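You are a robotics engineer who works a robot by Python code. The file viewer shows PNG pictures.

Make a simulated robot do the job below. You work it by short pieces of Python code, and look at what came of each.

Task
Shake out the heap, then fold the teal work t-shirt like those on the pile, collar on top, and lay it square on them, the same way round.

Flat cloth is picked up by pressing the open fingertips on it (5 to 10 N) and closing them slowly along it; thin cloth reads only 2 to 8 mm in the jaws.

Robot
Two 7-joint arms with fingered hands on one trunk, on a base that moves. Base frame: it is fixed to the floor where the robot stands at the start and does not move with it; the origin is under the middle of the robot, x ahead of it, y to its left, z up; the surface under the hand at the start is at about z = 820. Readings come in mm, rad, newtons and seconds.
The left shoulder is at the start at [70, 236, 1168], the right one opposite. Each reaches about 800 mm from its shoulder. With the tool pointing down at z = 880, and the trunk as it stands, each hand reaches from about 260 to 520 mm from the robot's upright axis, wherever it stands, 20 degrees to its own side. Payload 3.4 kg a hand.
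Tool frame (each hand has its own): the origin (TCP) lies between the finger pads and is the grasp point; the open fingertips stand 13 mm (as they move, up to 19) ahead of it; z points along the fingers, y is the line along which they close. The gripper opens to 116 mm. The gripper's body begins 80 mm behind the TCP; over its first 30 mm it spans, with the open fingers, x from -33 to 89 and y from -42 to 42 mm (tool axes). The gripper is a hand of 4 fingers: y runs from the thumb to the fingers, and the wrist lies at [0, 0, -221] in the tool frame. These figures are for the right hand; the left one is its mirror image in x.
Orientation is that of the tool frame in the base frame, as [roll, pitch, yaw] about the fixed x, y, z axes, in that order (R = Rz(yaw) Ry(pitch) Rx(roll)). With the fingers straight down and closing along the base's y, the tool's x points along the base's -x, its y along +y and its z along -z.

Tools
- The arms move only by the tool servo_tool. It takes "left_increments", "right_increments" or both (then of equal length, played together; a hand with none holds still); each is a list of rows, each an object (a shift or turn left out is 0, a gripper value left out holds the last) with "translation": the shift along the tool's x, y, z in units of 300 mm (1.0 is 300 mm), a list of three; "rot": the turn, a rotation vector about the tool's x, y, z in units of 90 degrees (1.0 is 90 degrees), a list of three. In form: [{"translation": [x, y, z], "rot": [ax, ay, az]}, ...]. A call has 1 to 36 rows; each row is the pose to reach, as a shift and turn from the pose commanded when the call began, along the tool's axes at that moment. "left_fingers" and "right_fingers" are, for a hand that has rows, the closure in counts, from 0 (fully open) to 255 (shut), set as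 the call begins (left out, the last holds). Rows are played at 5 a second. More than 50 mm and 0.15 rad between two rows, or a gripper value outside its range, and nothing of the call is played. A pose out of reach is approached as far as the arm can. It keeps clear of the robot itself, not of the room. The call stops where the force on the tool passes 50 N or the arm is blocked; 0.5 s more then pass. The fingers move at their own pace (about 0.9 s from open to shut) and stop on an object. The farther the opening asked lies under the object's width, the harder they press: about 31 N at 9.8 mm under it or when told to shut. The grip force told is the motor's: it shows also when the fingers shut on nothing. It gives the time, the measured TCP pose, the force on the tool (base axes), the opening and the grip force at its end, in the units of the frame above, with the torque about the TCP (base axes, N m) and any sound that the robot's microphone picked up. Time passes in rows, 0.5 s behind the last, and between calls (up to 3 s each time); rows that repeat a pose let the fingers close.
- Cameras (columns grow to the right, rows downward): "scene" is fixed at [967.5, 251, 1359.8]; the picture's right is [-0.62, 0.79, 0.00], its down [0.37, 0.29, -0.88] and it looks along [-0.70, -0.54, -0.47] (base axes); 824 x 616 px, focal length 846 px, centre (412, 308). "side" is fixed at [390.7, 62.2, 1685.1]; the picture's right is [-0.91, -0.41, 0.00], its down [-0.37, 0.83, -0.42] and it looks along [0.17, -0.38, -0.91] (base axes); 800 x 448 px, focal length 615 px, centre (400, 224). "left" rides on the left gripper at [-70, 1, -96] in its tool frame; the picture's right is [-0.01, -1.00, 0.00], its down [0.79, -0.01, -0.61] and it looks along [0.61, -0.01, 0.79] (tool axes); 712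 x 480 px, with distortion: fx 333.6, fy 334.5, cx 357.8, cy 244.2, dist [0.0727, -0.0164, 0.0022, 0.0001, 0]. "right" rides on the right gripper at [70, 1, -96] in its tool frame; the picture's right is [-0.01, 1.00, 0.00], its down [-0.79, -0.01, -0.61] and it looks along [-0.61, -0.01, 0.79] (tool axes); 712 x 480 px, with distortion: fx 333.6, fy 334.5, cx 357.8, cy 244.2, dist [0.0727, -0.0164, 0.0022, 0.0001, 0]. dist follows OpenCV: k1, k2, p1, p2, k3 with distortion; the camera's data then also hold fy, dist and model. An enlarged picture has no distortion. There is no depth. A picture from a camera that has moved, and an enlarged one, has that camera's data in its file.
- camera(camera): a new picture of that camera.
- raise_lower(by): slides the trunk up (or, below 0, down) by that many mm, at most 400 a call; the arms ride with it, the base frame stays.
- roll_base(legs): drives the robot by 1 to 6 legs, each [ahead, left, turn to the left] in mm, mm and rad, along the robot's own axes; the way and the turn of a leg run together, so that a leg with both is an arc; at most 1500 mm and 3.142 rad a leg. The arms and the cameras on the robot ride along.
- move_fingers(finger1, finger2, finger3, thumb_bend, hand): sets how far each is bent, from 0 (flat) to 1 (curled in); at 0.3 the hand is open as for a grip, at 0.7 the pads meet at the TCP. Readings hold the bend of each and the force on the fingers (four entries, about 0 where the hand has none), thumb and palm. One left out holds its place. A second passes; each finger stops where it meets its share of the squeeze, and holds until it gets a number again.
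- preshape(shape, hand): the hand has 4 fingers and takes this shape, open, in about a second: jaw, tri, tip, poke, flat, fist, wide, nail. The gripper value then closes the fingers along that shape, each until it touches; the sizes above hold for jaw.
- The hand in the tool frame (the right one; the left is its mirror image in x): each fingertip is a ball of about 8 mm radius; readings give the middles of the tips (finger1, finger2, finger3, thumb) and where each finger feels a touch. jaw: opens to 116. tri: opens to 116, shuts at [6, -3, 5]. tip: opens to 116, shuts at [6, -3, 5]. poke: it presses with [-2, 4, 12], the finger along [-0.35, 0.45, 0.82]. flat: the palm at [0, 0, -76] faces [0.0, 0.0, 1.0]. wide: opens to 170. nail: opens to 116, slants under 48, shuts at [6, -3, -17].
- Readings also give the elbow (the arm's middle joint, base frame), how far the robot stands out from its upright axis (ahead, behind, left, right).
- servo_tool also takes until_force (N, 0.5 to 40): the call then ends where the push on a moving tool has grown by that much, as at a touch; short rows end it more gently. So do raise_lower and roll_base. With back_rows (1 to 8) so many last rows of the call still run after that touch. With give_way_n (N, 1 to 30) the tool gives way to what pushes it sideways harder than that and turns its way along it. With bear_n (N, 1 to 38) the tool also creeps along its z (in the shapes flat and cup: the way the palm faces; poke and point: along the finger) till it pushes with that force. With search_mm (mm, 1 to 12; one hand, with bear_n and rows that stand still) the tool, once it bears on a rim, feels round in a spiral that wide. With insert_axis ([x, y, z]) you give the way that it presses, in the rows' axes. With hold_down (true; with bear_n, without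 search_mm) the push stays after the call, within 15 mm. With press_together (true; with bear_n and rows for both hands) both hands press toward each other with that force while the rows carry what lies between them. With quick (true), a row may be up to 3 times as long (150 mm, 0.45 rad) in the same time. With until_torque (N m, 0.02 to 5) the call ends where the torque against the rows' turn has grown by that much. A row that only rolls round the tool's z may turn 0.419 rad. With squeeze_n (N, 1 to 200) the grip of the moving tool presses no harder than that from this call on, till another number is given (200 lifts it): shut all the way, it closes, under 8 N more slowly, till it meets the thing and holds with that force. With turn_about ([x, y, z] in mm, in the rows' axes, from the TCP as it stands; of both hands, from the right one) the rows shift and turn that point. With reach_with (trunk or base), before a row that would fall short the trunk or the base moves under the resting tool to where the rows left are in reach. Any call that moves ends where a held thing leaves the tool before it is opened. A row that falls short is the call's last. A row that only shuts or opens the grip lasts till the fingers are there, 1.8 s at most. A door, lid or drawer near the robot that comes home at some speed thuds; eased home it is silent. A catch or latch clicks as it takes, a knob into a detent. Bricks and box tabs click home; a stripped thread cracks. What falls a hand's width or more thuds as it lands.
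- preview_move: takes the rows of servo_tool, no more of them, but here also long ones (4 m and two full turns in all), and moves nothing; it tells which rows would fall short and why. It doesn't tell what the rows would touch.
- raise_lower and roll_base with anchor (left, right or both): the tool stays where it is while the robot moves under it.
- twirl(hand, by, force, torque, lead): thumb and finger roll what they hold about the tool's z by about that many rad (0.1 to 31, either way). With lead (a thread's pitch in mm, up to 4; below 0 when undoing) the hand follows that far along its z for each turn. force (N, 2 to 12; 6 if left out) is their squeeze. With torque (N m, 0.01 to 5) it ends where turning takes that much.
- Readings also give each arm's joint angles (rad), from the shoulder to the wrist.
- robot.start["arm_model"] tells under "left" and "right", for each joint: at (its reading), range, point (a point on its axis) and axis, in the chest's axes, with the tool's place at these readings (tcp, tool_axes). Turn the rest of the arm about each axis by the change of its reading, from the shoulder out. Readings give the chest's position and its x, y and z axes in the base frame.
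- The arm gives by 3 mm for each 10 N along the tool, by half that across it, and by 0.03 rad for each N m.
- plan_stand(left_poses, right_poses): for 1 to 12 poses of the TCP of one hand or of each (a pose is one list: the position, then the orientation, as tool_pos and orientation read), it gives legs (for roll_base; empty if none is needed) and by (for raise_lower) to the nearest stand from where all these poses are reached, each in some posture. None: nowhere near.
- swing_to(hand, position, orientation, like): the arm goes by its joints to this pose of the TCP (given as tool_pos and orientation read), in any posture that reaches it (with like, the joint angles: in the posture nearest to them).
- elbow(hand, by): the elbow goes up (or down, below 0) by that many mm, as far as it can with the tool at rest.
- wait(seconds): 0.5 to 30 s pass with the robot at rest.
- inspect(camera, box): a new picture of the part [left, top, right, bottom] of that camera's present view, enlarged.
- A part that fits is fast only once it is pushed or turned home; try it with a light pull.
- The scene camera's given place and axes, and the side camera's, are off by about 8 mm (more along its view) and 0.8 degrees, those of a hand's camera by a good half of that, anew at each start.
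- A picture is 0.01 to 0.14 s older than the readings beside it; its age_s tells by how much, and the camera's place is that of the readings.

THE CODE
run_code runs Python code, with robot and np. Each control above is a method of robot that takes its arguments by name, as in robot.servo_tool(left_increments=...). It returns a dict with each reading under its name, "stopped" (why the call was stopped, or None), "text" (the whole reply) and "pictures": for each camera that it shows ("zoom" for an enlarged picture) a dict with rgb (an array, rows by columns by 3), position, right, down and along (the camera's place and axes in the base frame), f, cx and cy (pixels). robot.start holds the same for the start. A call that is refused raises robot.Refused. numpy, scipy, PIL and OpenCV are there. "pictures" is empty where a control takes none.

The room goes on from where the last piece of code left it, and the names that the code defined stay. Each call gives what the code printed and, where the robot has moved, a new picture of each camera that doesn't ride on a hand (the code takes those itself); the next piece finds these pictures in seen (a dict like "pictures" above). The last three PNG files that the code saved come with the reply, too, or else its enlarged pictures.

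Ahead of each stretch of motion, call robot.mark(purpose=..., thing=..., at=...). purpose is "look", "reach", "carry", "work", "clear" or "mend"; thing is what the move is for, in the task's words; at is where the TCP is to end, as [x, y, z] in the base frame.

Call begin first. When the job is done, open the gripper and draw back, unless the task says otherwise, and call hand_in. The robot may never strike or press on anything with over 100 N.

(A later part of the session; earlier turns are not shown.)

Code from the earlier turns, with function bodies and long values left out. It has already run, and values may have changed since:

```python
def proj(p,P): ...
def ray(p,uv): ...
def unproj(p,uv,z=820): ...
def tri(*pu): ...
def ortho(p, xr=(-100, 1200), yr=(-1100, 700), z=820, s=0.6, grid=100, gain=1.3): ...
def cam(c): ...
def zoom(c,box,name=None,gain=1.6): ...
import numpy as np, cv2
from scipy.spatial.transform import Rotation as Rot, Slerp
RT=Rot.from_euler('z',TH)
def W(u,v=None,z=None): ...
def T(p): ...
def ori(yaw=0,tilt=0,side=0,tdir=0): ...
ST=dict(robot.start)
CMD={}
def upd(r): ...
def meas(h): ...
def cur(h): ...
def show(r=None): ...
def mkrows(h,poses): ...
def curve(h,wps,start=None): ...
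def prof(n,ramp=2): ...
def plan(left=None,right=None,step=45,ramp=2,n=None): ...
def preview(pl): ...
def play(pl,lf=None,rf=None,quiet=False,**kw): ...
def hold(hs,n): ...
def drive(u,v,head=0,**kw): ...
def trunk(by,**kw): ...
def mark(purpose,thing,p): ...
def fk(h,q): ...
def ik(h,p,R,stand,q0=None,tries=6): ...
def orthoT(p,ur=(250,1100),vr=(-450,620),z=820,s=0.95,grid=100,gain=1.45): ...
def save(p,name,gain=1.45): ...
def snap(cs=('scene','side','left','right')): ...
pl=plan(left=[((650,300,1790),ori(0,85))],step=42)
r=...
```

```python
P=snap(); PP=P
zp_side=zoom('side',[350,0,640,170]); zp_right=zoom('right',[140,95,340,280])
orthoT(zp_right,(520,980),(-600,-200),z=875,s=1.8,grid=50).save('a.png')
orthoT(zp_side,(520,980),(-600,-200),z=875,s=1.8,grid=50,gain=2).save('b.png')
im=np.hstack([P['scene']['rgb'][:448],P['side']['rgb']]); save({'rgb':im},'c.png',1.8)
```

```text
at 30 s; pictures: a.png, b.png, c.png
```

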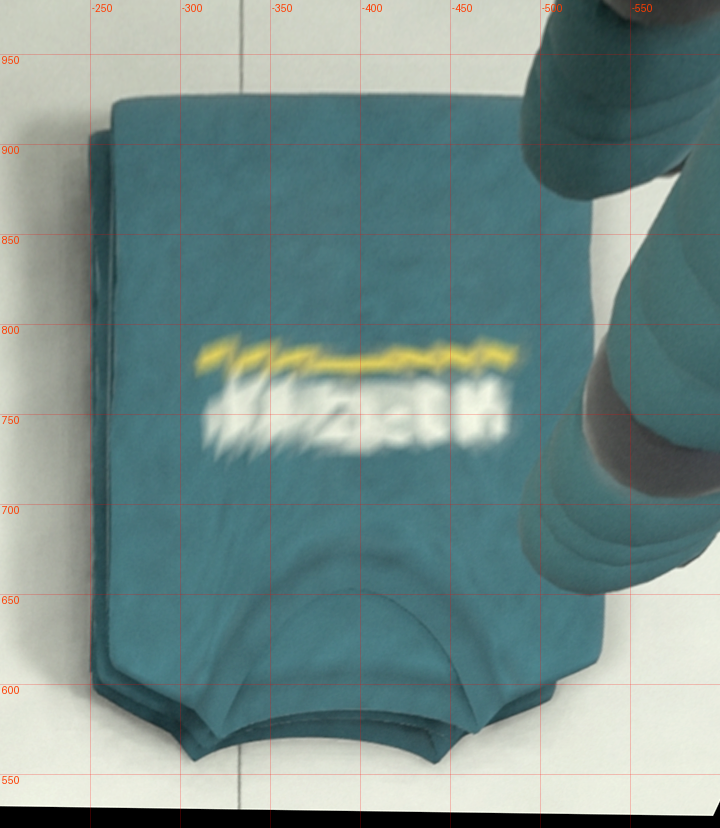

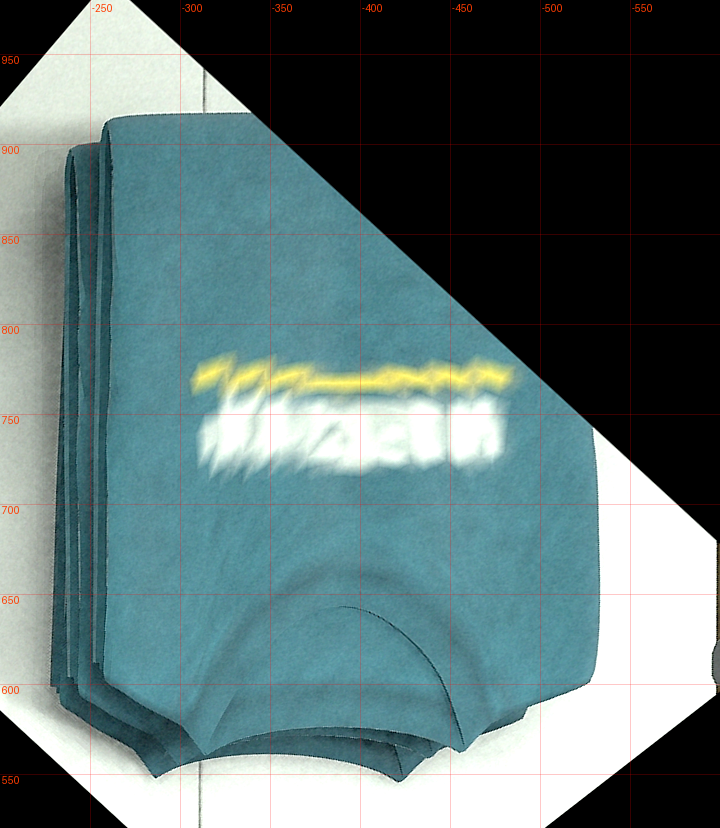

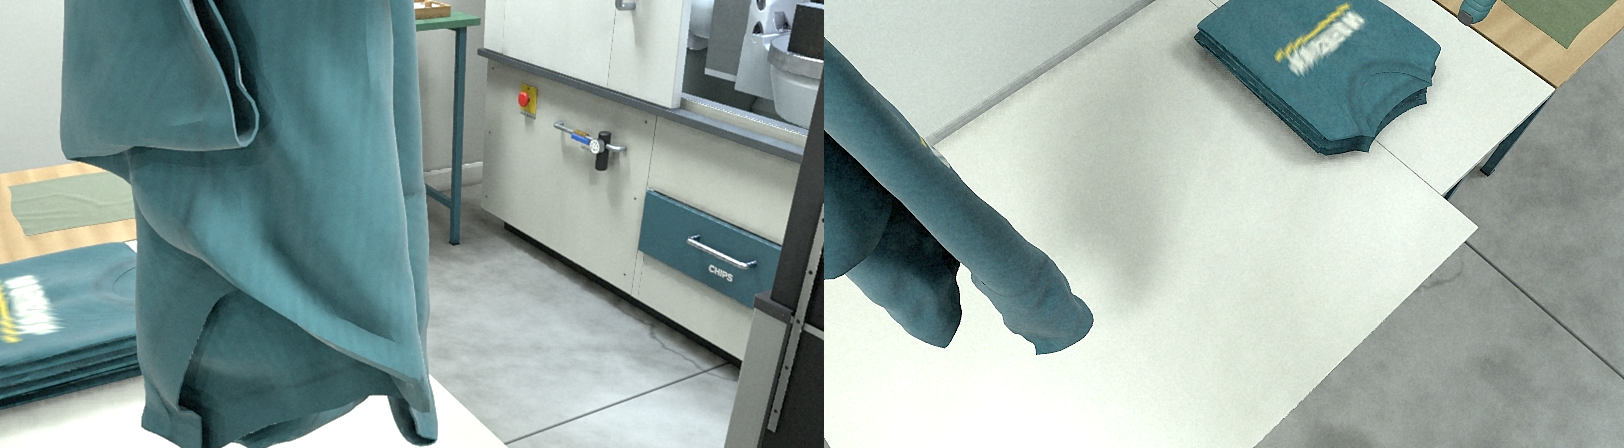

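```python
zs=zoom('scene',[30,0,500,480],'a.png',2)
zd=zoom('side',[0,100,320,400],'b.png',2.5)
zr=zoom('right',[540,110,712,400],'c.png',2)
```

```text
at 31 s; pictures: a.png, b.png, c.png
```

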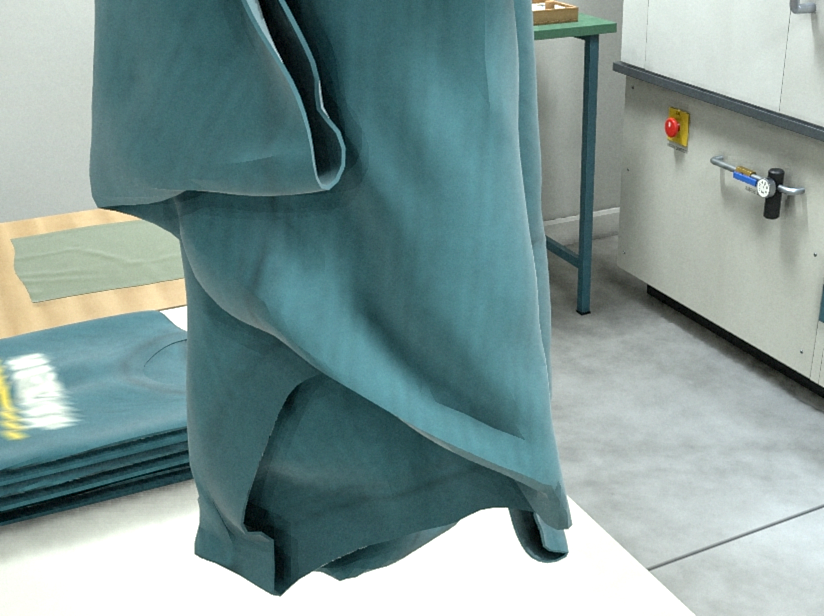

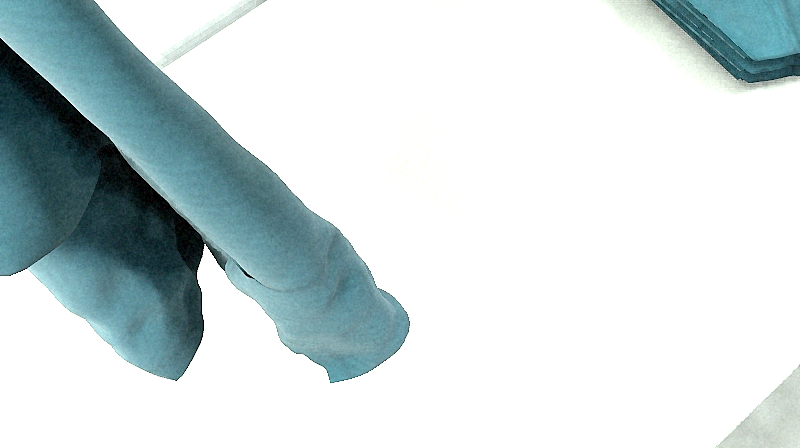

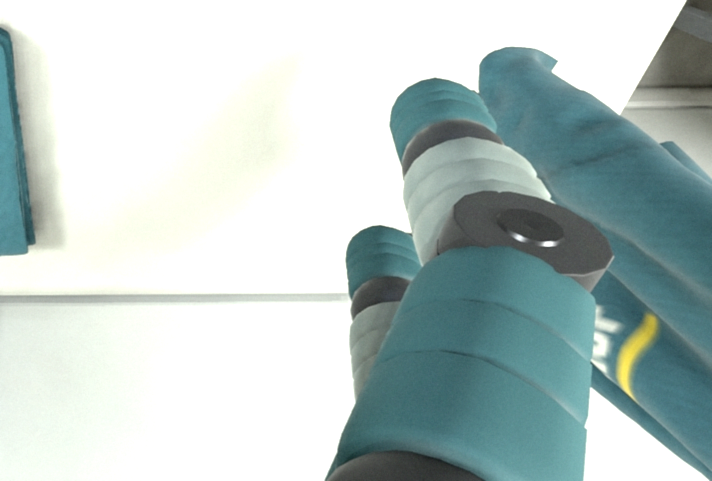

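```python
A={'Pa':(177,380),'Pb':(330,382),'Pc':(408,325),'Pd':(100,160),'Pe':(10,275)}
B={'Q1':(570,525),'Q2':(563,558),'Q3':(278,595),'Q4':(197,553),'H2':(325,190),'Q5':(95,208),'Q6':(340,580)}
C={'R1':(556,62),'R2':(490,55),'R3':(665,142)}
for a in A:
    for b in B:
        X,e=tri((zd,A[a]),(zs,B[b]))
        if e[0]<14: print(a,b,T(X).round(),e)
    for c in C:
        X,e=tri((zd,A[a]),(zr,C[c]))
        if e[0]<14: print(a,c,T(X).round(),e)
for b in B:
    for c in C:
        X,e=tri((zs,B[b]),(zr,C[c]))
        if e[0]<14: print(b,c,T(X).round(),e)
```

```text
Pa Q1 [ 608.  313. 1118.] [2.4, 2.4]
Pa Q2 [ 613.  316. 1106.] [1.8, 1.8]
Pa R3 [ 613.  317. 1107.] [2.4, 2.4]
Pb Q1 [ 564.  247. 1062.] [4.4, 4.4]
Pb Q2 [ 569.  248. 1046.] [3.7, 3.7]
Pb R1 [ 571.  251. 1039.] [2.4, 2.4]
Pb R2 [604. 257. 943.] [0.4, 0.4]
Pc R1 [ 540.  188. 1117.] [2.7, 2.7]
Pc R2 [ 563.  185. 1047.] [1.1, 1.1]
Pd Q4 [ 749.  274. 1135.] [8.8, 8.8]
Pd H2 [ 676.  257. 1246.] [2.0, 2.0]
Pe Q3 [ 725.  346. 1149.] [8.4, 8.4]
Pe Q6 [ 713.  348. 1154.] [0.7, 0.7]
Q1 R1 [ 565.  237. 1058.] [1.6, 1.6]
Q1 R2 [ 557.  202. 1034.] [13.5, 13.5]
Q1 R3 [ 609.  308. 1116.] [1.8, 1.8]
Q2 R1 [ 571.  245. 1046.] [0.4, 0.4]
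Q2 R2 [ 564.  210. 1021.] [11.7, 11.7]
Q2 R3 [ 615.  317. 1108.] [0.3, 0.3]
at 31 s; pictures: none, as the robot has not moved
```

```python
pl=plan(right=[((470,-40,1270),ori(35,70,tdir=35))],step=45)
r=preview(pl)
if 'every row' in r['text']:
    mark('reach','teal t-shirt sleeve',(470,-40,1270))
    r=play(pl)
    P=snap(); save(P['right'],'a.png')
```

```text
20 rows; right hand would fall short: row 9, 10, 11, 12, 13, 14, 15, 16, 17, 18, 19, 20 (row 9: joint 4 at its end (1 is at the shoulder); short by 11.0 mm and 0.14 rad; the last pose is in reach with the trunk moved by -250.0 mm; with reach_with the robot looks for a place from which the rows are in reach)
right fingertips at the last pose, as now bent (base frame): [[402.0, -242.0, 1207.0], [394.0, -205.0, 1207.0], [438.0, -195.0, 1331.0], [446.0, -233.0, 1331.0]]
at 31 s; pictures: scene, side
```

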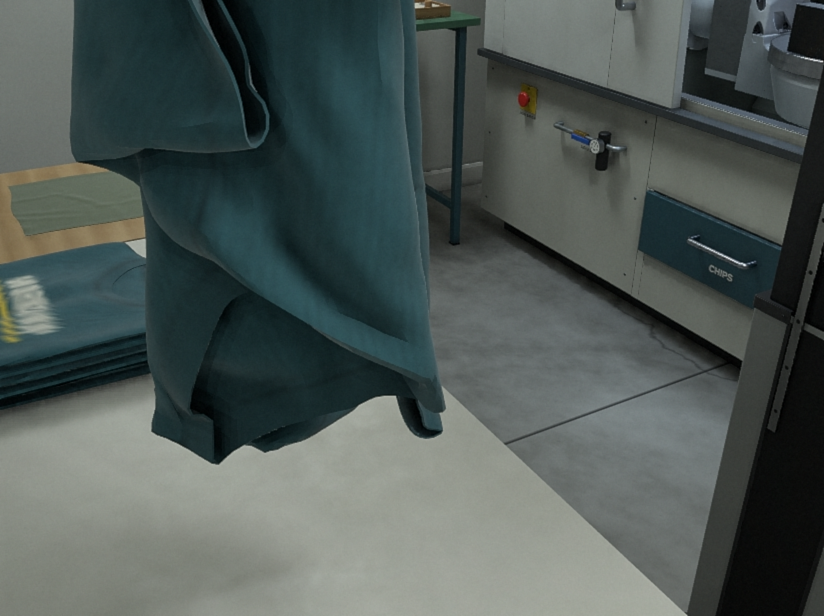

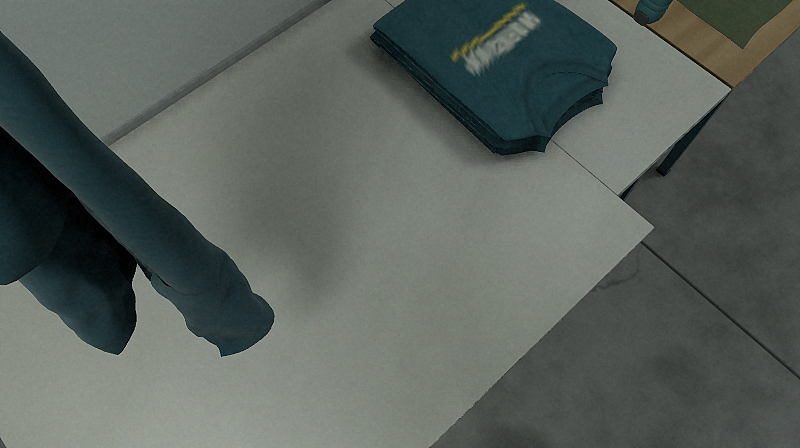

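```python
pl=plan(right=[((560,-70,1200),ori(55,70,tdir=55))],step=45)
r=preview(pl)
if 'every row' in r['text']:
    mark('reach','teal t-shirt sleeve',(560,-70,1200))
    r=play(pl)
    P=snap(); save(P['right'],'a.png')
```

```text
22 rows; right hand would fall short: row 11, 12, 13, 14, 15, 16 (row 11: joint 4 at its end (1 is at the shoulder); short by 12.0 mm and 0.122 rad; another posture of the arm reaches the last pose; with reach_with the robot looks for a place from which the rows are in reach)
right fingertips at the last pose, as now bent (base frame): [[482.0, -308.0, 1137.0], [462.0, -276.0, 1137.0], [500.0, -252.0, 1261.0], [520.0, -284.0, 1261.0]]
at 31 s; pictures: scene, side
```

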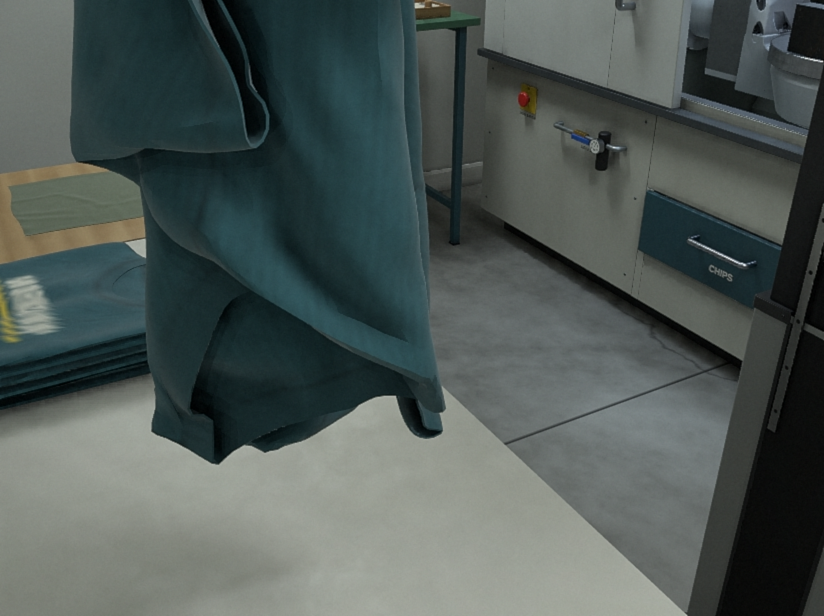

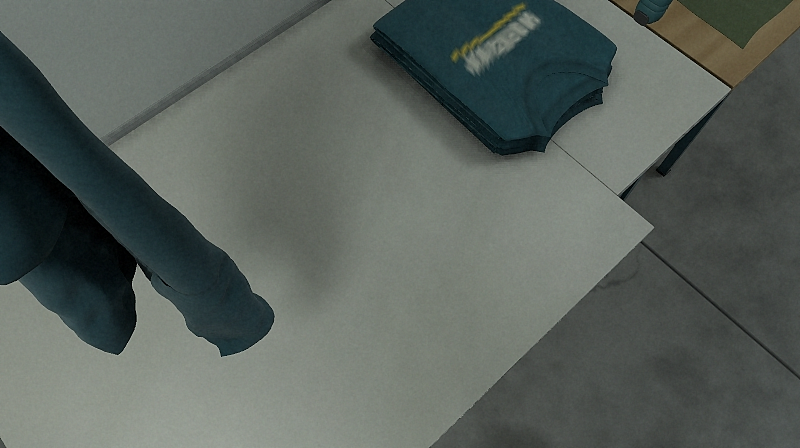

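```python
Rg=ori(55,70,tdir=55); R0=cur('right')[1]; Rm=Slerp([0,1],Rot.concatenate([R0,Rg]))(0.45)
pl=plan(right=[((590,-130,1300),Rm),((560,-70,1200),Rg)],step=45)
r=preview(pl)
if 'every row' in r['text']:
    mark('reach','teal t-shirt sleeve',(560,-70,1200))
    r=play(pl)
    P=snap(); save(P['right'],'a.png')
```

```text
22 rows; every row is in reach
right fingertips at the last pose, as now bent (base frame): [[482.0, -308.0, 1137.0], [462.0, -276.0, 1137.0], [500.0, -252.0, 1261.0], [520.0, -284.0, 1261.0]]
t 36.8 stop None base [ 76. 153.] -0.5 chest z 1427.8
  left [ 650.3  299.1 1791.6] z [ 1.    0.   -0.09] y [-0.09 -0.   -1.  ] F [ 2.6  2.3 -2.7] w 0.0 g 30.8 ff [0.0, 0.1, 0.1, 0.0, 0.1, 0.1] 
     q [ 2.62  0.53 -1.74  1.36 -1.88  1.13  0.94] elb [ 272.  502. 1643.]
  right [ 558.6  -70.2 1200.7] z [ 0.54  0.77 -0.34] y [-0.19 -0.28 -0.94] F [3.  7.9 3.9] w 115.9 g 0.0 ff [0.0, 0.0, 0.0, 0.0, 0.0, 0.0] 
     q [-0.75  1.97  0.07  1.98 -2.33 -0.53  0.56] elb [ 236. -334. 1488.]
at 37 s; pictures: scene, side, a.png
```

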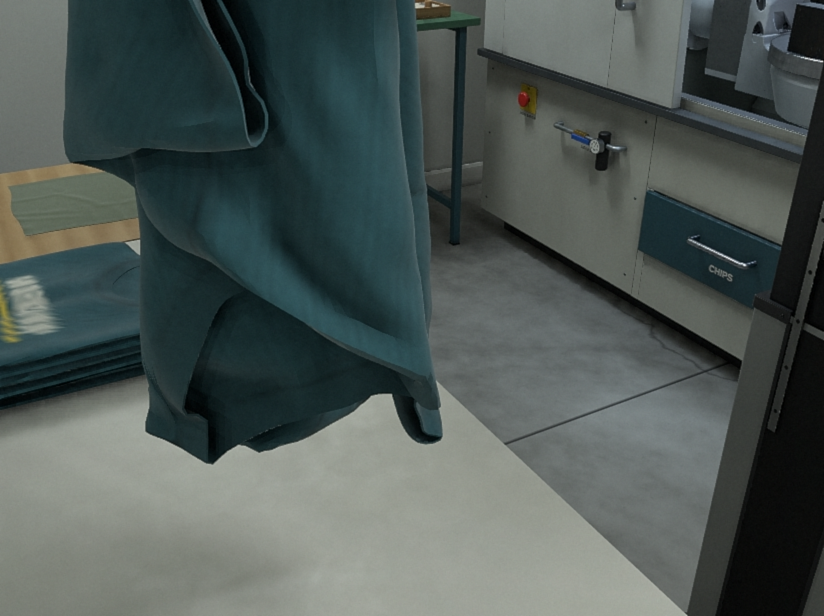

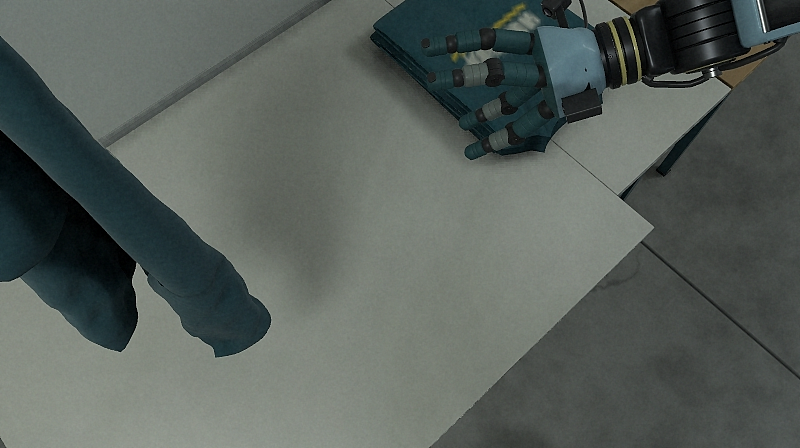

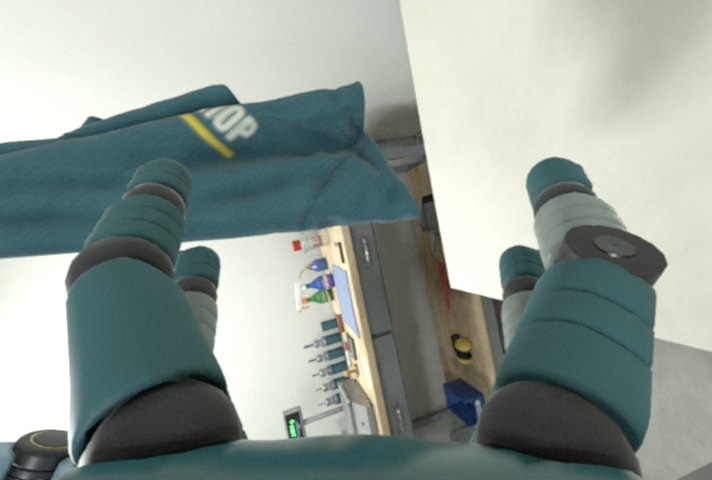

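```python
zr=zoom('right',[150,60,440,260]); 
im=np.rot90(zr['rgb'],-1); save({'rgb':cv2.resize(np.ascontiguousarray(im),None,fx=1.5,fy=1.5,interpolation=cv2.INTER_CUBIC)},'a.png',1.7)
save(zr,'b.png',1.7)
zs=zoom('scene',[130,270,460,480],'c.png',2.2)
zd=zoom('side',[0,100,320,400])
```

```text
at 37 s; pictures: a.png, b.png, c.png
```

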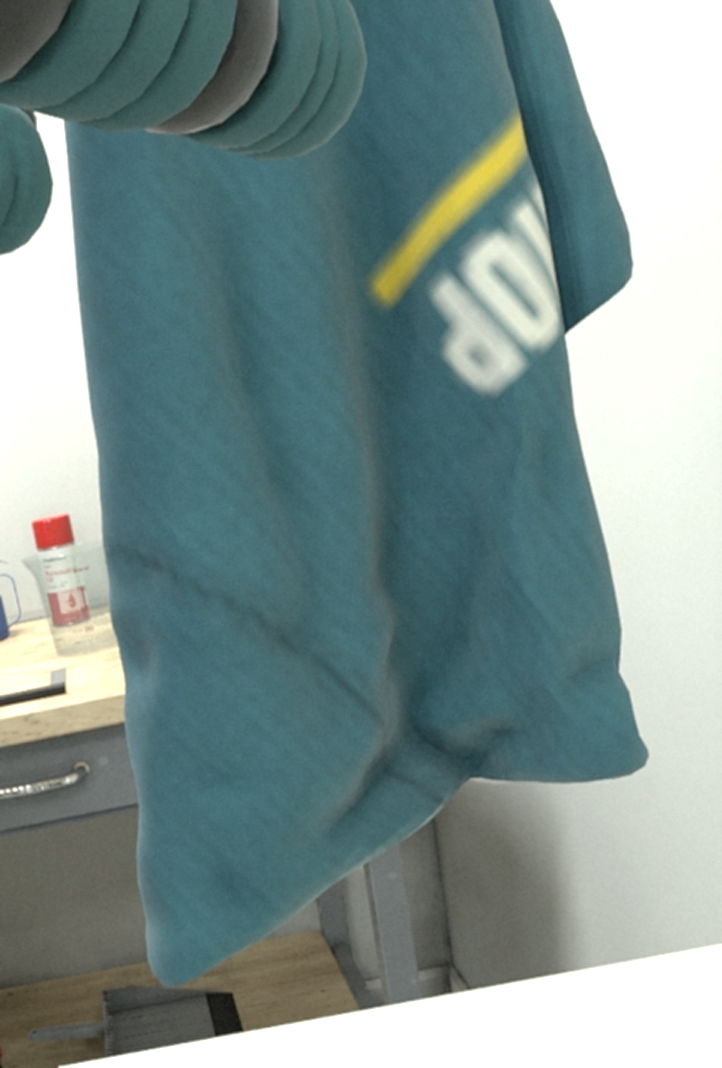

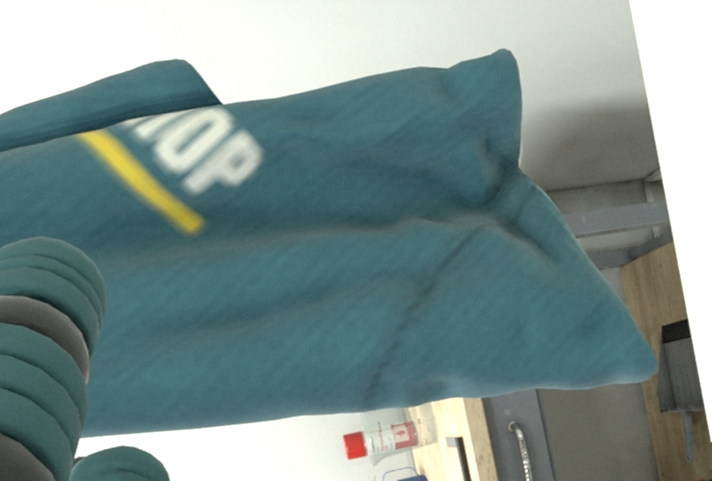

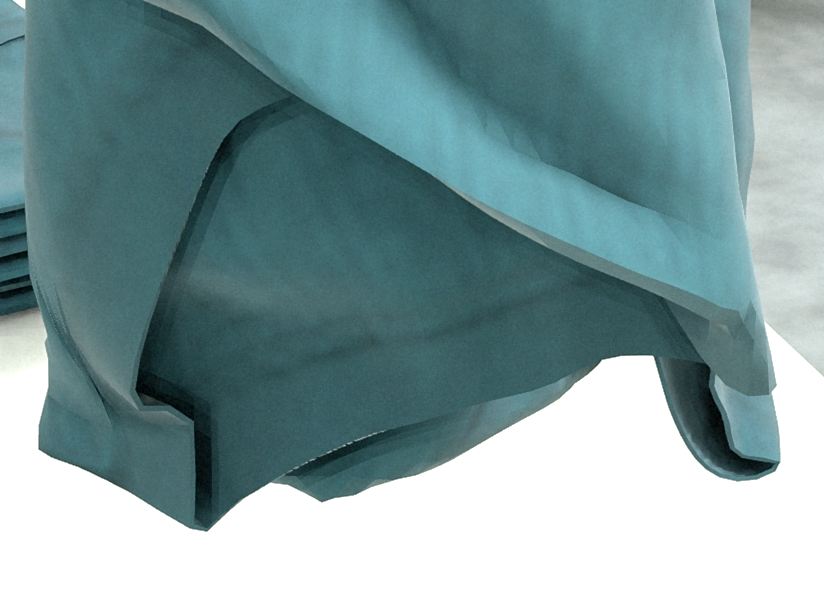

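```python
save(zd,'a.png',2.5)
zs2=zoom('scene',[30,0,500,480],'b.png',2)
Hh=W(650,280,1790)
for n,pu in {'cuff':[(zr,(655,365)),(zs,(745,478))],'cuff2':[(zr,(655,365)),(zs,(778,465))],'r':[(zr,(510,50)),(zs,(42,450))],'r2':[(zr,(510,50)),(zs,(205,530))],'S':[(zr,(520,168)),(zs,(320,500))],'up':[(zr,(183,60)),(zs2,(75,208))]}.items():
    X,e=tri(*pu); print(n,T(X).round(),e,np.linalg.norm(X-Hh).round())
zl=zoom('left',[0,150,250,400],'c.png',2)
```

```text
cuff [ 563.  225. 1026.] [3.9, 3.9] 771.0
cuff2 [ 559.  227. 1027.] [0.7, 0.7] 770.0
r [ 733.  209. 1082.] [4.0, 4.0] 717.0
r2 [ 723.  231. 1072.] [14.0, 14.0] 723.0
S [ 683.  245. 1075.] [2.9, 2.9] 717.0
up [ 751.  230. 1240.] [6.6, 6.6] 561.0
at 37 s; pictures: a.png, b.png, c.png
```

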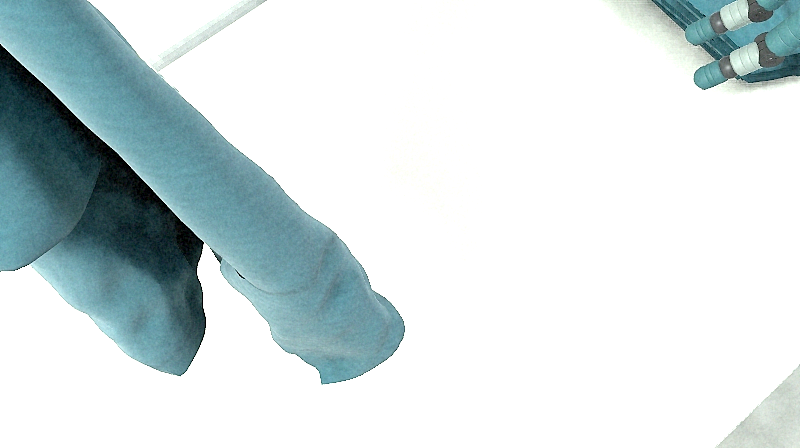

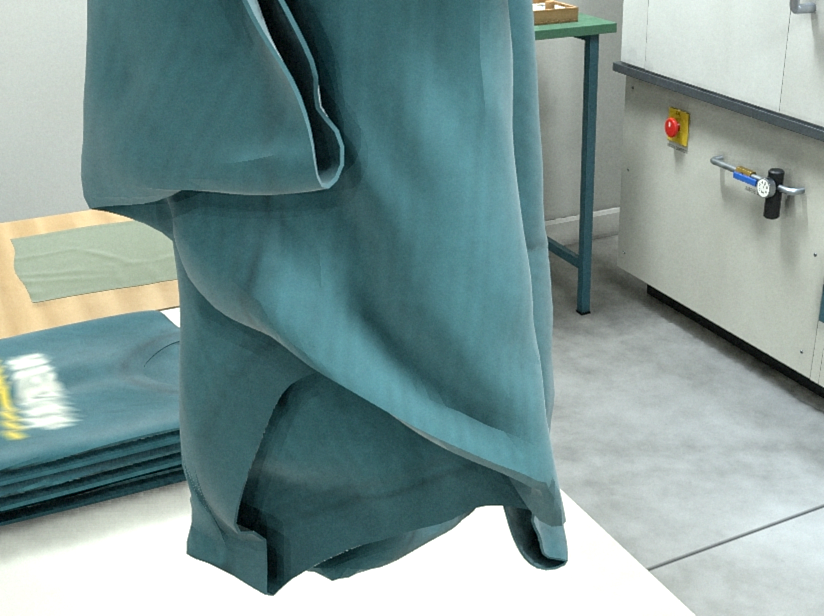

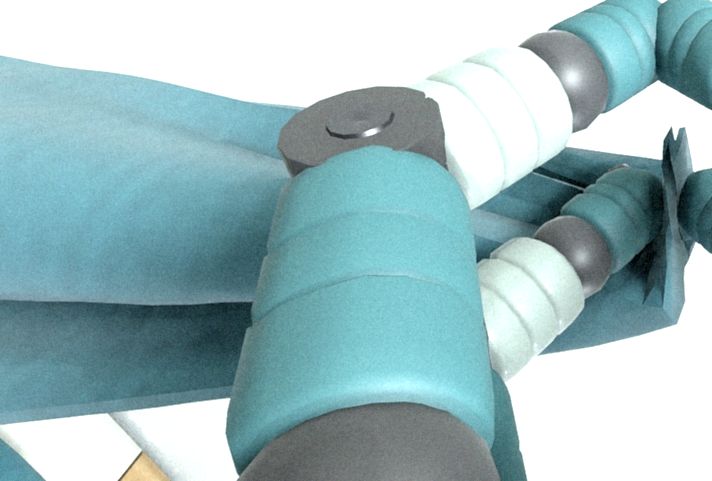

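```python
pl=plan(left=[((630,250,1630),ori(105,45))],step=35)
r=preview(pl)
if 'every row' in r['text']:
    mark('work','teal t-shirt',(630,250,1630))
    r=play(pl)
    P=snap(); save(P['right'],'a.png'); save(P['left'],'b.png')
```

```text
21 rows; every row is in reach
left fingertips at the last pose, as now bent (base frame): [[663.0, -29.0, 1619.0], [690.0, -33.0, 1646.0], [693.0, -16.0, 1643.0], [664.0, -20.0, 1618.0]]
t 41.7 stop None base [ 76. 153.] -0.5 chest z 1427.9
  left [ 630.1  248.7 1631.3] z [ 0.7  -0.   -0.71] y [ 0.18 -0.97  0.18] F [ 0.3 -1.4 -2.5] w 0.0 g 31.5 ff [0.0, 0.0, 0.0, 0.0, 0.0, 0.1] 
     q [ 2.42  0.37 -1.6   1.22 -1.51  1.59  2.69] elb [ 319.  460. 1628.]
  right [ 558.6  -70.4 1200.6] z [ 0.54  0.77 -0.34] y [-0.19 -0.28 -0.94] F [3.  8.  4.1] w 115.9 g 0.0 ff [0.0, 0.0, 0.1, 0.0, 0.0, 0.0] 
     q [-0.75  1.97  0.07  1.98 -2.33 -0.53  0.56] elb [ 236. -334. 1488.]
at 42 s; pictures: scene, side, a.png, b.png
```

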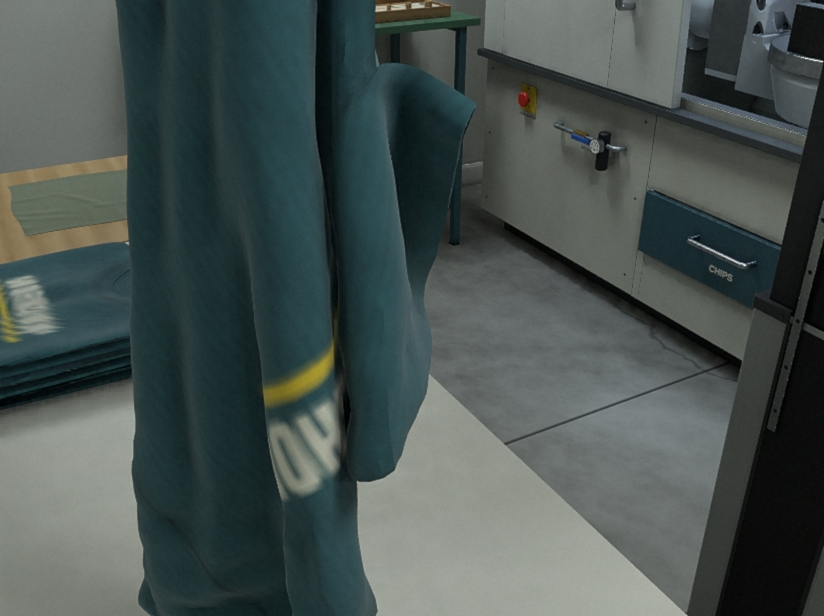

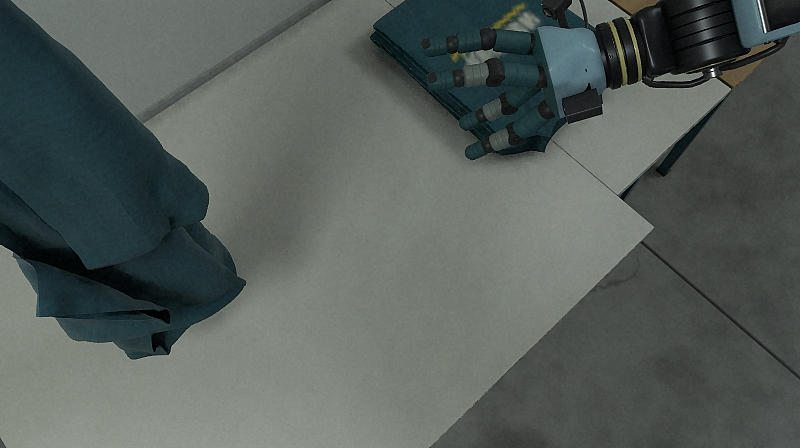

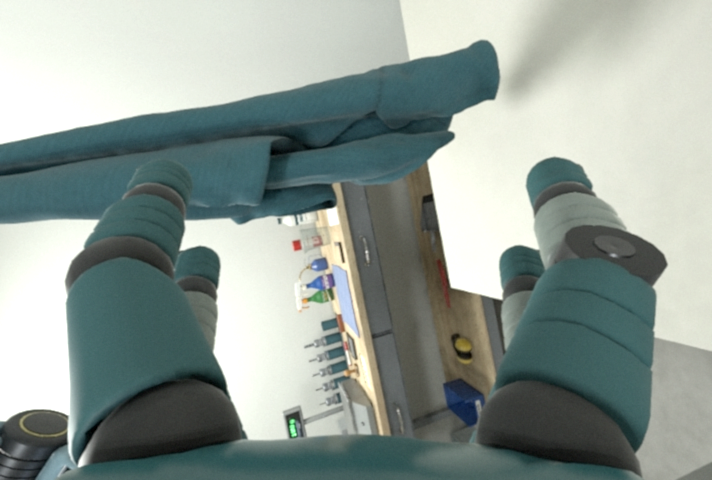

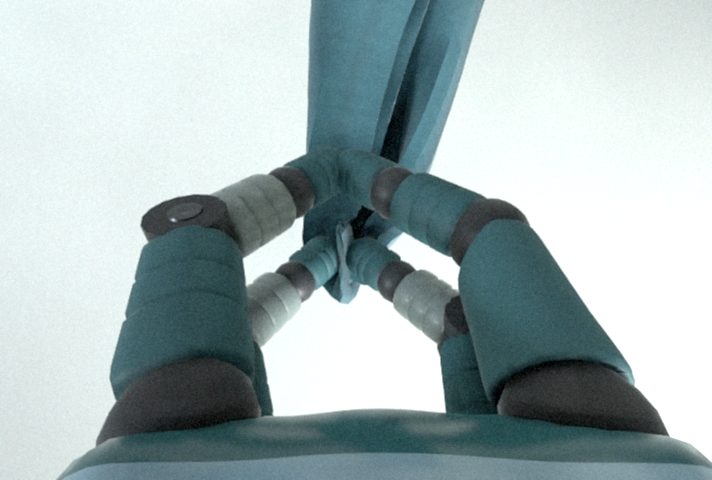

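```python
r=upd(robot.wait(seconds=2))
zs=zoom('scene',[250,30,520,520],'a.png',2)
zd=zoom('side',[0,180,280,380],'b.png',2.5)
zr=zoom('right',[190,110,400,250],'c.png',2)
```

```text
at 46 s; pictures: scene, side, a.png, b.png, c.png
```

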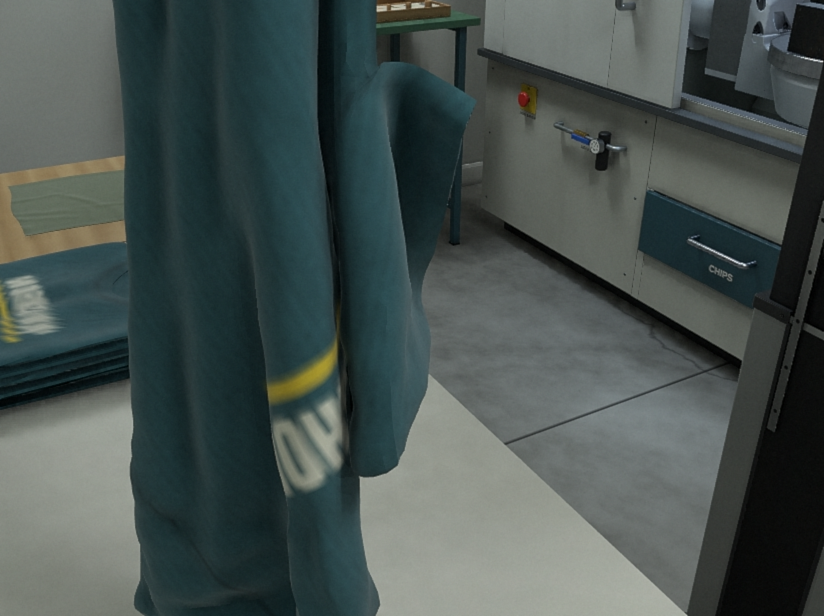

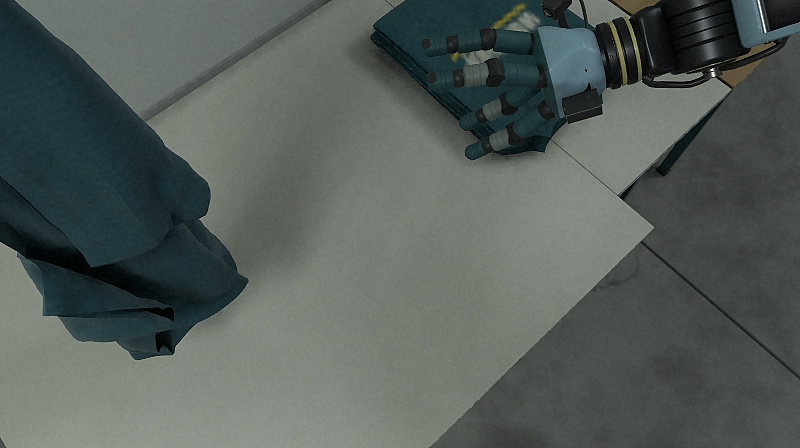

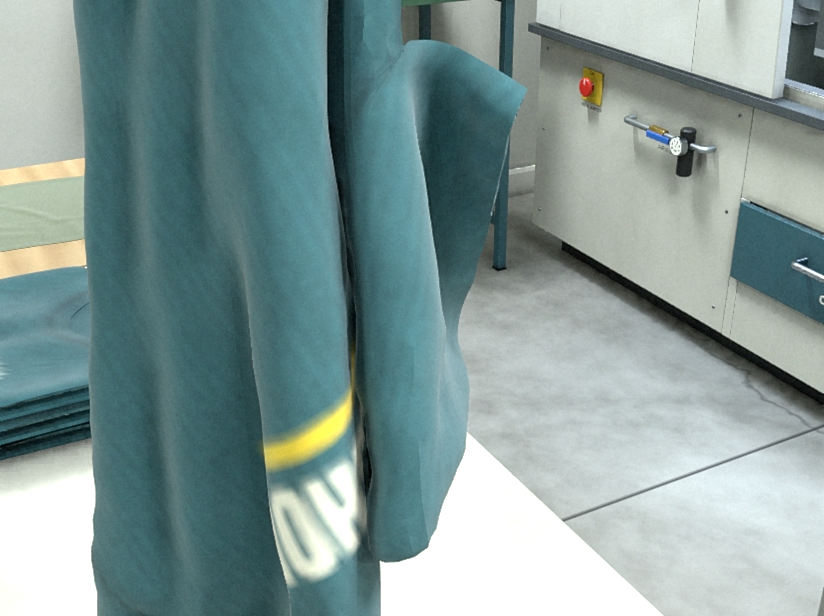

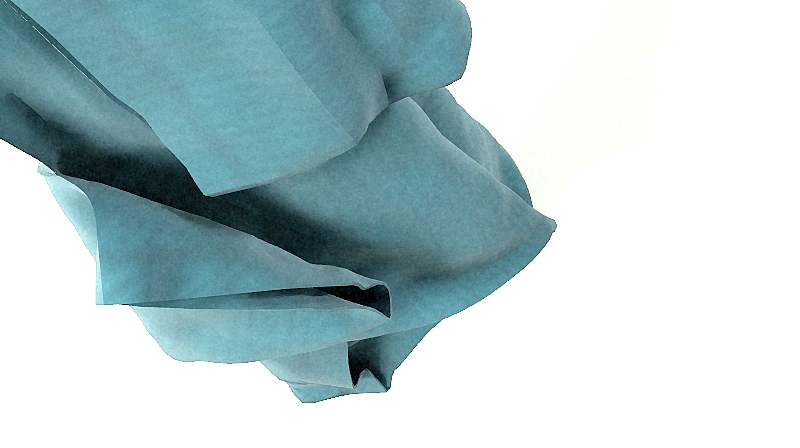

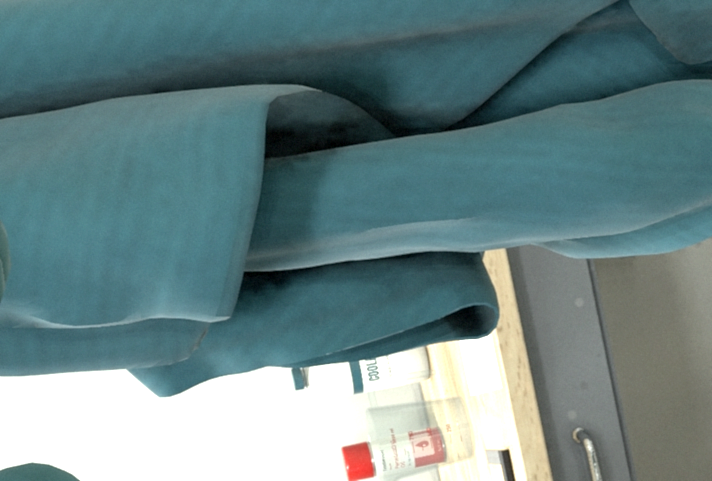

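```python
for n,pu in {'C1':[(zd,(390,317)),(zr,(495,325))],'C1b':[(zd,(390,286)),(zr,(490,303))],'Cu':[(zd,(98,303)),(zr,(163,396)),(zs,(525,90))],'H2':[(zd,(207,195)),(zr,(228,320))],'fold':[(zd,(170,360)),(zs,(425,550)),(zr,(480,255))],'armpit':[(zd,(42,167)),(zs,(410,42))]}.items():
    X,e=tri(*pu); print(n,T(X).round(),e)
```

```text
C1 [ 592.  258. 1129.] [0.0, 0.0]
C1b [ 601.  251. 1132.] [0.9, 0.9]
Cu [ 594.  310. 1265.] [2.1, 5.8, 5.0]
H2 [ 618.  272. 1231.] [5.8, 5.8]
fold [ 641.  336. 1113.] [5.3, 7.9, 11.6]
armpit [ 633.  297. 1287.] [0.1, 0.1]
at 46 s; pictures: none, as the robot has not moved
```

```python
Rg=ori(-22,85,tdir=68)
print((RT.inv()*Rg).as_matrix().round(2))
pl=plan(right=[((565,185,1160),Rg)],step=40)
r=preview(pl)
if 'every row' in r['text']:
    mark('reach','teal t-shirt sleeve',(603,280,1160))
    r=play(pl,rf=160)
    P=snap(); save(P['right'],'a.png',1.8)
    zd=zoom('side',[0,180,280,380],'b.png',2.5)
```

```text
[[-0.03 -0.93  0.37]
 [-0.08  0.37  0.92]
 [-1.    0.   -0.09]]
15 rows; right hand would fall short: row 9, 10, 11, 12, 13, 14, 15 (row 9: joint 1, 2 at its end (1 is at the shoulder); short by 8.0 mm and 0.052 rad; another posture of the arm reaches the last pose; with reach_with the robot looks for a place from which the rows are in reach)
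right fingertips at the last pose, as now bent (base frame): [[547.0, -1.0, 1141.0], [549.0, 2.0, 1179.0], [642.0, -91.0, 1179.0], [640.0, -94.0, 1141.0]]
at 46 s; pictures: scene, side
```

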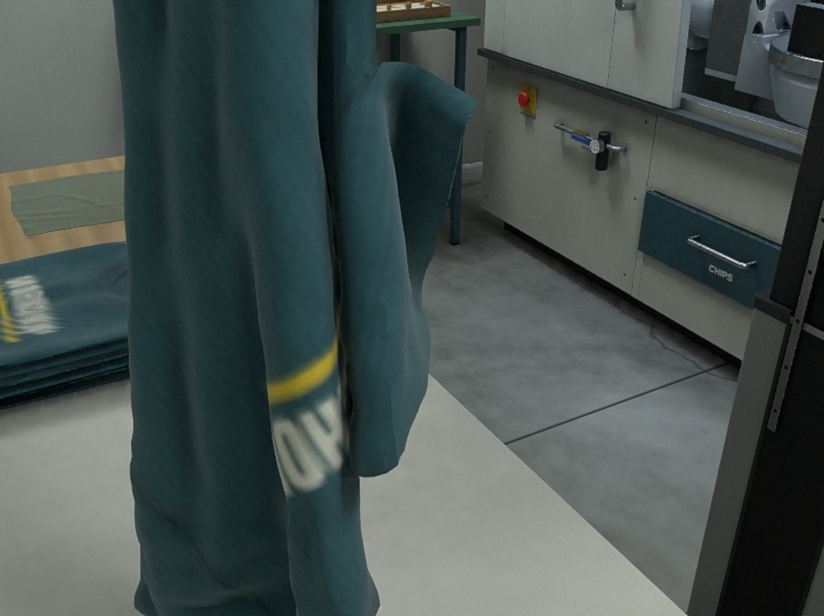

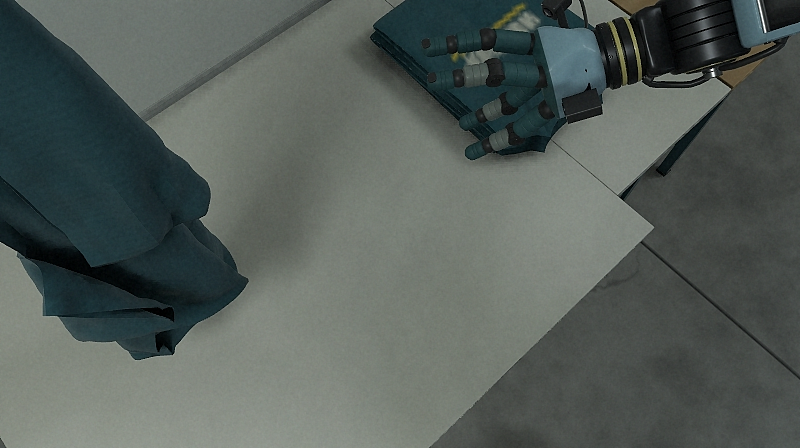

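```python
stand=(76,153,-0.5,1428)
for q0 in ([1.7,0.2,2.0,1.5,1.4,1.1,-1.0],[1.2,0.4,1.3,1.5,0,0,0],[1.2,0.4,1.3,1.5,-1.4,-1.1,1.0],[1.2,0.4,-1.3,1.5,-1.4,1.1,0.5],[1.2,0.4,-1.3,1.5,1.4,1.1,0.5]):
    e,q=ik('right',(600,-100,830),ori(0,0),(76,153,0,1168),q0=q0,tries=1)
    print('down',e,q,fk('right',q)[2][3].round())
    e,q2=ik('right',(565,185,1160),Rg,stand,q0=q,tries=1)
    print('   pre',e,q2,fk('right',q2)[2][3].round())
    e,q3=ik('right',(600,-100,1500),ori(0,70),stand,q0=q2,tries=1)
    print('   high',e,q3,fk('right',q3)[2][3].round())
```

```text
down 16.9 [ 1.89 -0.37  2.54  1.36  0.98  0.95 -0.62] [ 322. -151.   60.]
   pre 82.8 [ 1.37 -0.37  2.54  1.01  2.38  1.82 -0.97] [ 318. -152.  -74.]
   high 2.4 [ 0.91 -0.37  0.18  2.3   2.83  1.9  -0.4 ] [ 288. -141. -135.]
down 16.9 [ 1.89 -0.37  2.54  1.36  0.98  0.95 -0.62] [ 322. -151.   60.]
   pre 82.8 [ 1.37 -0.37  2.54  1.01  2.38  1.82 -0.97] [ 318. -152.  -74.]
   high 2.4 [ 0.91 -0.37  0.18  2.3   2.83  1.9  -0.4 ] [ 288. -141. -135.]
down 16.9 [ 1.89 -0.37  2.54  1.36 -2.16 -0.94  2.52] [ 322. -151.   60.]
   pre 82.9 [ 1.37 -0.37  2.54  1.01 -0.76 -1.82  2.17] [ 318. -152.  -74.]
   high 0.0 [ 0.9  -0.37  0.19  2.31 -0.29 -1.9   2.74] [ 286. -141. -137.]
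down 0.0 [ 1.28  0.81 -1.53  1.46 -1.75  1.39  0.66] [ 268. -414.  -58.]
   pre 0.0 [ 0.37  0.58 -0.84  1.7  -1.05  0.43  0.12] [ 172. -367. -217.]
   high 0.0 [ 1.14  1.08 -0.53  2.31 -2.33  1.51  0.87] [ 206. -470.  -36.]
down 0.0 [ 0.57 -0.19  0.25  1.46  2.83  1.98 -0.24] [ 237. -191. -211.]
   pre 82.8 [ 1.37 -0.37  2.54  1.01  2.38  1.82 -0.97] [ 318. -152.  -74.]
   high 2.4 [ 0.91 -0.37  0.18  2.3   2.83  1.9  -0.4 ] [ 288. -141. -135.]
at 46 s; pictures: none, as the robot has not moved
```

```python
def toT(pc,stand): return Rot.from_euler('z',stand[2],degrees=True).apply(pc)+[stand[0]+4,stand[1],stand[3]]
qc=np.array(ST['right_joint angles'])
for tgt in [(565,185,1160),(530,100,1160)]:
  for q0 in ([0.37,0.58,-0.84,1.7,-1.05,0.43,0.12],[0.9,0.7,-1.4,1.7,-1.5,0.3,0.5],[0.2,0.8,-0.7,1.7,-1.5,0.3,0.5]):
    e,q=ik('right',tgt,Rg,stand,q0=q0,tries=1); print(tgt,e,q,toT(fk('right',q)[2][3],stand).round())
    print('   ',[toT(fk('right',qc+(q-qc)*a)[0],stand).round().astype(int).tolist() for a in np.linspace(0,1,9)])
```

```text
(565, 185, 1160) 0.0 [ 0.37  0.58 -0.84  1.7  -1.05  0.43  0.12] [ 249. -216. 1211.]
    [[559, -72, 1203], [588, -142, 1199], [598, -191, 1178], [598, -207, 1143], [598, -183, 1106], [600, -122, 1081], [601, -31, 1078], [592, 75, 1105], [567, 181, 1158]]
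(565, 185, 1160) 0.0 [ 0.38  0.58 -0.86  1.7  -1.03  0.42  0.1 ] [ 251. -216. 1212.]
    [[559, -72, 1203], [588, -142, 1199], [597, -191, 1177], [598, -206, 1142], [597, -182, 1105], [599, -120, 1080], [600, -28, 1077], [591, 79, 1104], [564, 186, 1158]]
(565, 185, 1160) 0.0 [ 0.32  0.53 -0.76  1.7  -1.17  0.49  0.18] [ 242. -205. 1202.]
    [[559, -72, 1203], [588, -141, 1198], [597, -190, 1176], [598, -206, 1142], [597, -182, 1105], [599, -121, 1079], [600, -30, 1076], [592, 76, 1104], [566, 184, 1160]]
(530, 100, 1160) 0.0 [ 0.12  0.78 -0.61  1.86 -0.89  0.56 -0.02] [ 192. -264. 1227.]
    [[559, -72, 1203], [585, -130, 1197], [593, -174, 1176], [588, -191, 1145], [580, -176, 1113], [570, -131, 1091], [561, -61, 1088], [548, 21, 1111], [529, 102, 1160]]
(530, 100, 1160) 0.0 [ 0.16  0.82 -0.67  1.86 -0.8   0.53 -0.08] [ 198. -271. 1235.]
    [[559, -72, 1203], [585, -131, 1197], [593, -175, 1176], [588, -192, 1146], [579, -177, 1113], [570, -131, 1091], [560, -61, 1088], [548, 21, 1111], [528, 101, 1160]]
(530, 100, 1160) 0.0 [ 0.05  0.7  -0.5   1.86 -1.04  0.63  0.06] [ 180. -249. 1212.]
    [[559, -72, 1203], [585, -130, 1196], [592, -172, 1175], [588, -190, 1144], [579, -176, 1112], [570, -131, 1089], [560, -62, 1086], [548, 20, 1109], [529, 101, 1159]]
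at 46 s; pictures: none, as the robot has not moved
```

```python
def swing(h,p,R,like=None):
    a=dict(hand=h,position=[float(x) for x in W(p)],orientation=[float(x) for x in R.as_euler('xyz')])
    if like is not None: a['like']=[float(x) for x in like]
    r=upd(robot.swing_to(**a)); CMD.pop(h,None); show(); return r
mark('reach','teal t-shirt sleeve',(603,280,1160))
r=swing('right',(530,100,1160),Rg,[0.2,0.82,-0.7,1.86,-0.8,0.53,-0.08])
pl=plan(right=[((565,185,1160),Rg)],step=30)
r=preview(pl)
if 'every row' in r['text']:
    r=play(pl,rf=165)
    P=snap(); save(P['right'],'a.png',1.8)
    zd=zoom('side',[0,180,280,380],'b.png',2.5)
```

```text
t 48.3 stop None base [ 76. 153.] -0.5 chest z 1427.7
  left [ 630.   249.2 1631.8] z [ 0.7  -0.   -0.71] y [ 0.18 -0.97  0.18] F [ 0.6 -1.1 -2.8] w 0.0 g 30.9 ff [0.0, 0.1, 0.0, 0.0, 0.0, 0.0] 
     q [ 2.42  0.37 -1.6   1.22 -1.51  1.59  2.69] elb [ 319.  460. 1628.]
  right [ 529.7  100.3 1160.9] z [ 0.37  0.92 -0.09] y [-0.93  0.37 -0.  ] F [1.4 5.4 1.2] w 115.9 g 0.0 ff [0.1, 0.0, 0.0, 0.1, 0.0, 0.0] 
     q [ 0.18  0.84 -0.68  1.86 -0.79  0.52 -0.09] elb [ 199. -273. 1238.]
6 rows; every row is in reach
right fingertips at the last pose, as now bent (base frame): [[549.0, -2.0, 1140.0], [551.0, 0.0, 1178.0], [644.0, -93.0, 1177.0], [642.0, -96.0, 1140.0]]
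t 50.2 stop None base [ 76. 153.] -0.5 chest z 1427.7
  left [ 630.2  249.9 1631.7] z [ 0.7   0.   -0.71] y [ 0.19 -0.97  0.18] F [ 0.2 -1.7 -2.9] w 0.0 g 31.0 ff [0.1, 0.1, 0.0, 0.0, 0.0, 0.0] 
     q [ 2.42  0.37 -1.6   1.22 -1.51  1.59  2.69] elb [ 319.  460. 1628.]
  right [ 565.7  185.4 1159.8] z [ 0.38  0.92 -0.09] y [-0.93  0.38 -0.  ] F [1.  5.6 1.7] w 40.1 g 0.1 ff [0.0, 0.0, 0.0, 0.0, 0.0, 0.0] 
     q [ 0.43  0.62 -0.92  1.71 -0.94  0.38  0.05] elb [ 256. -223. 1220.]
at 50 s; pictures: scene, side, a.png, b.png
```

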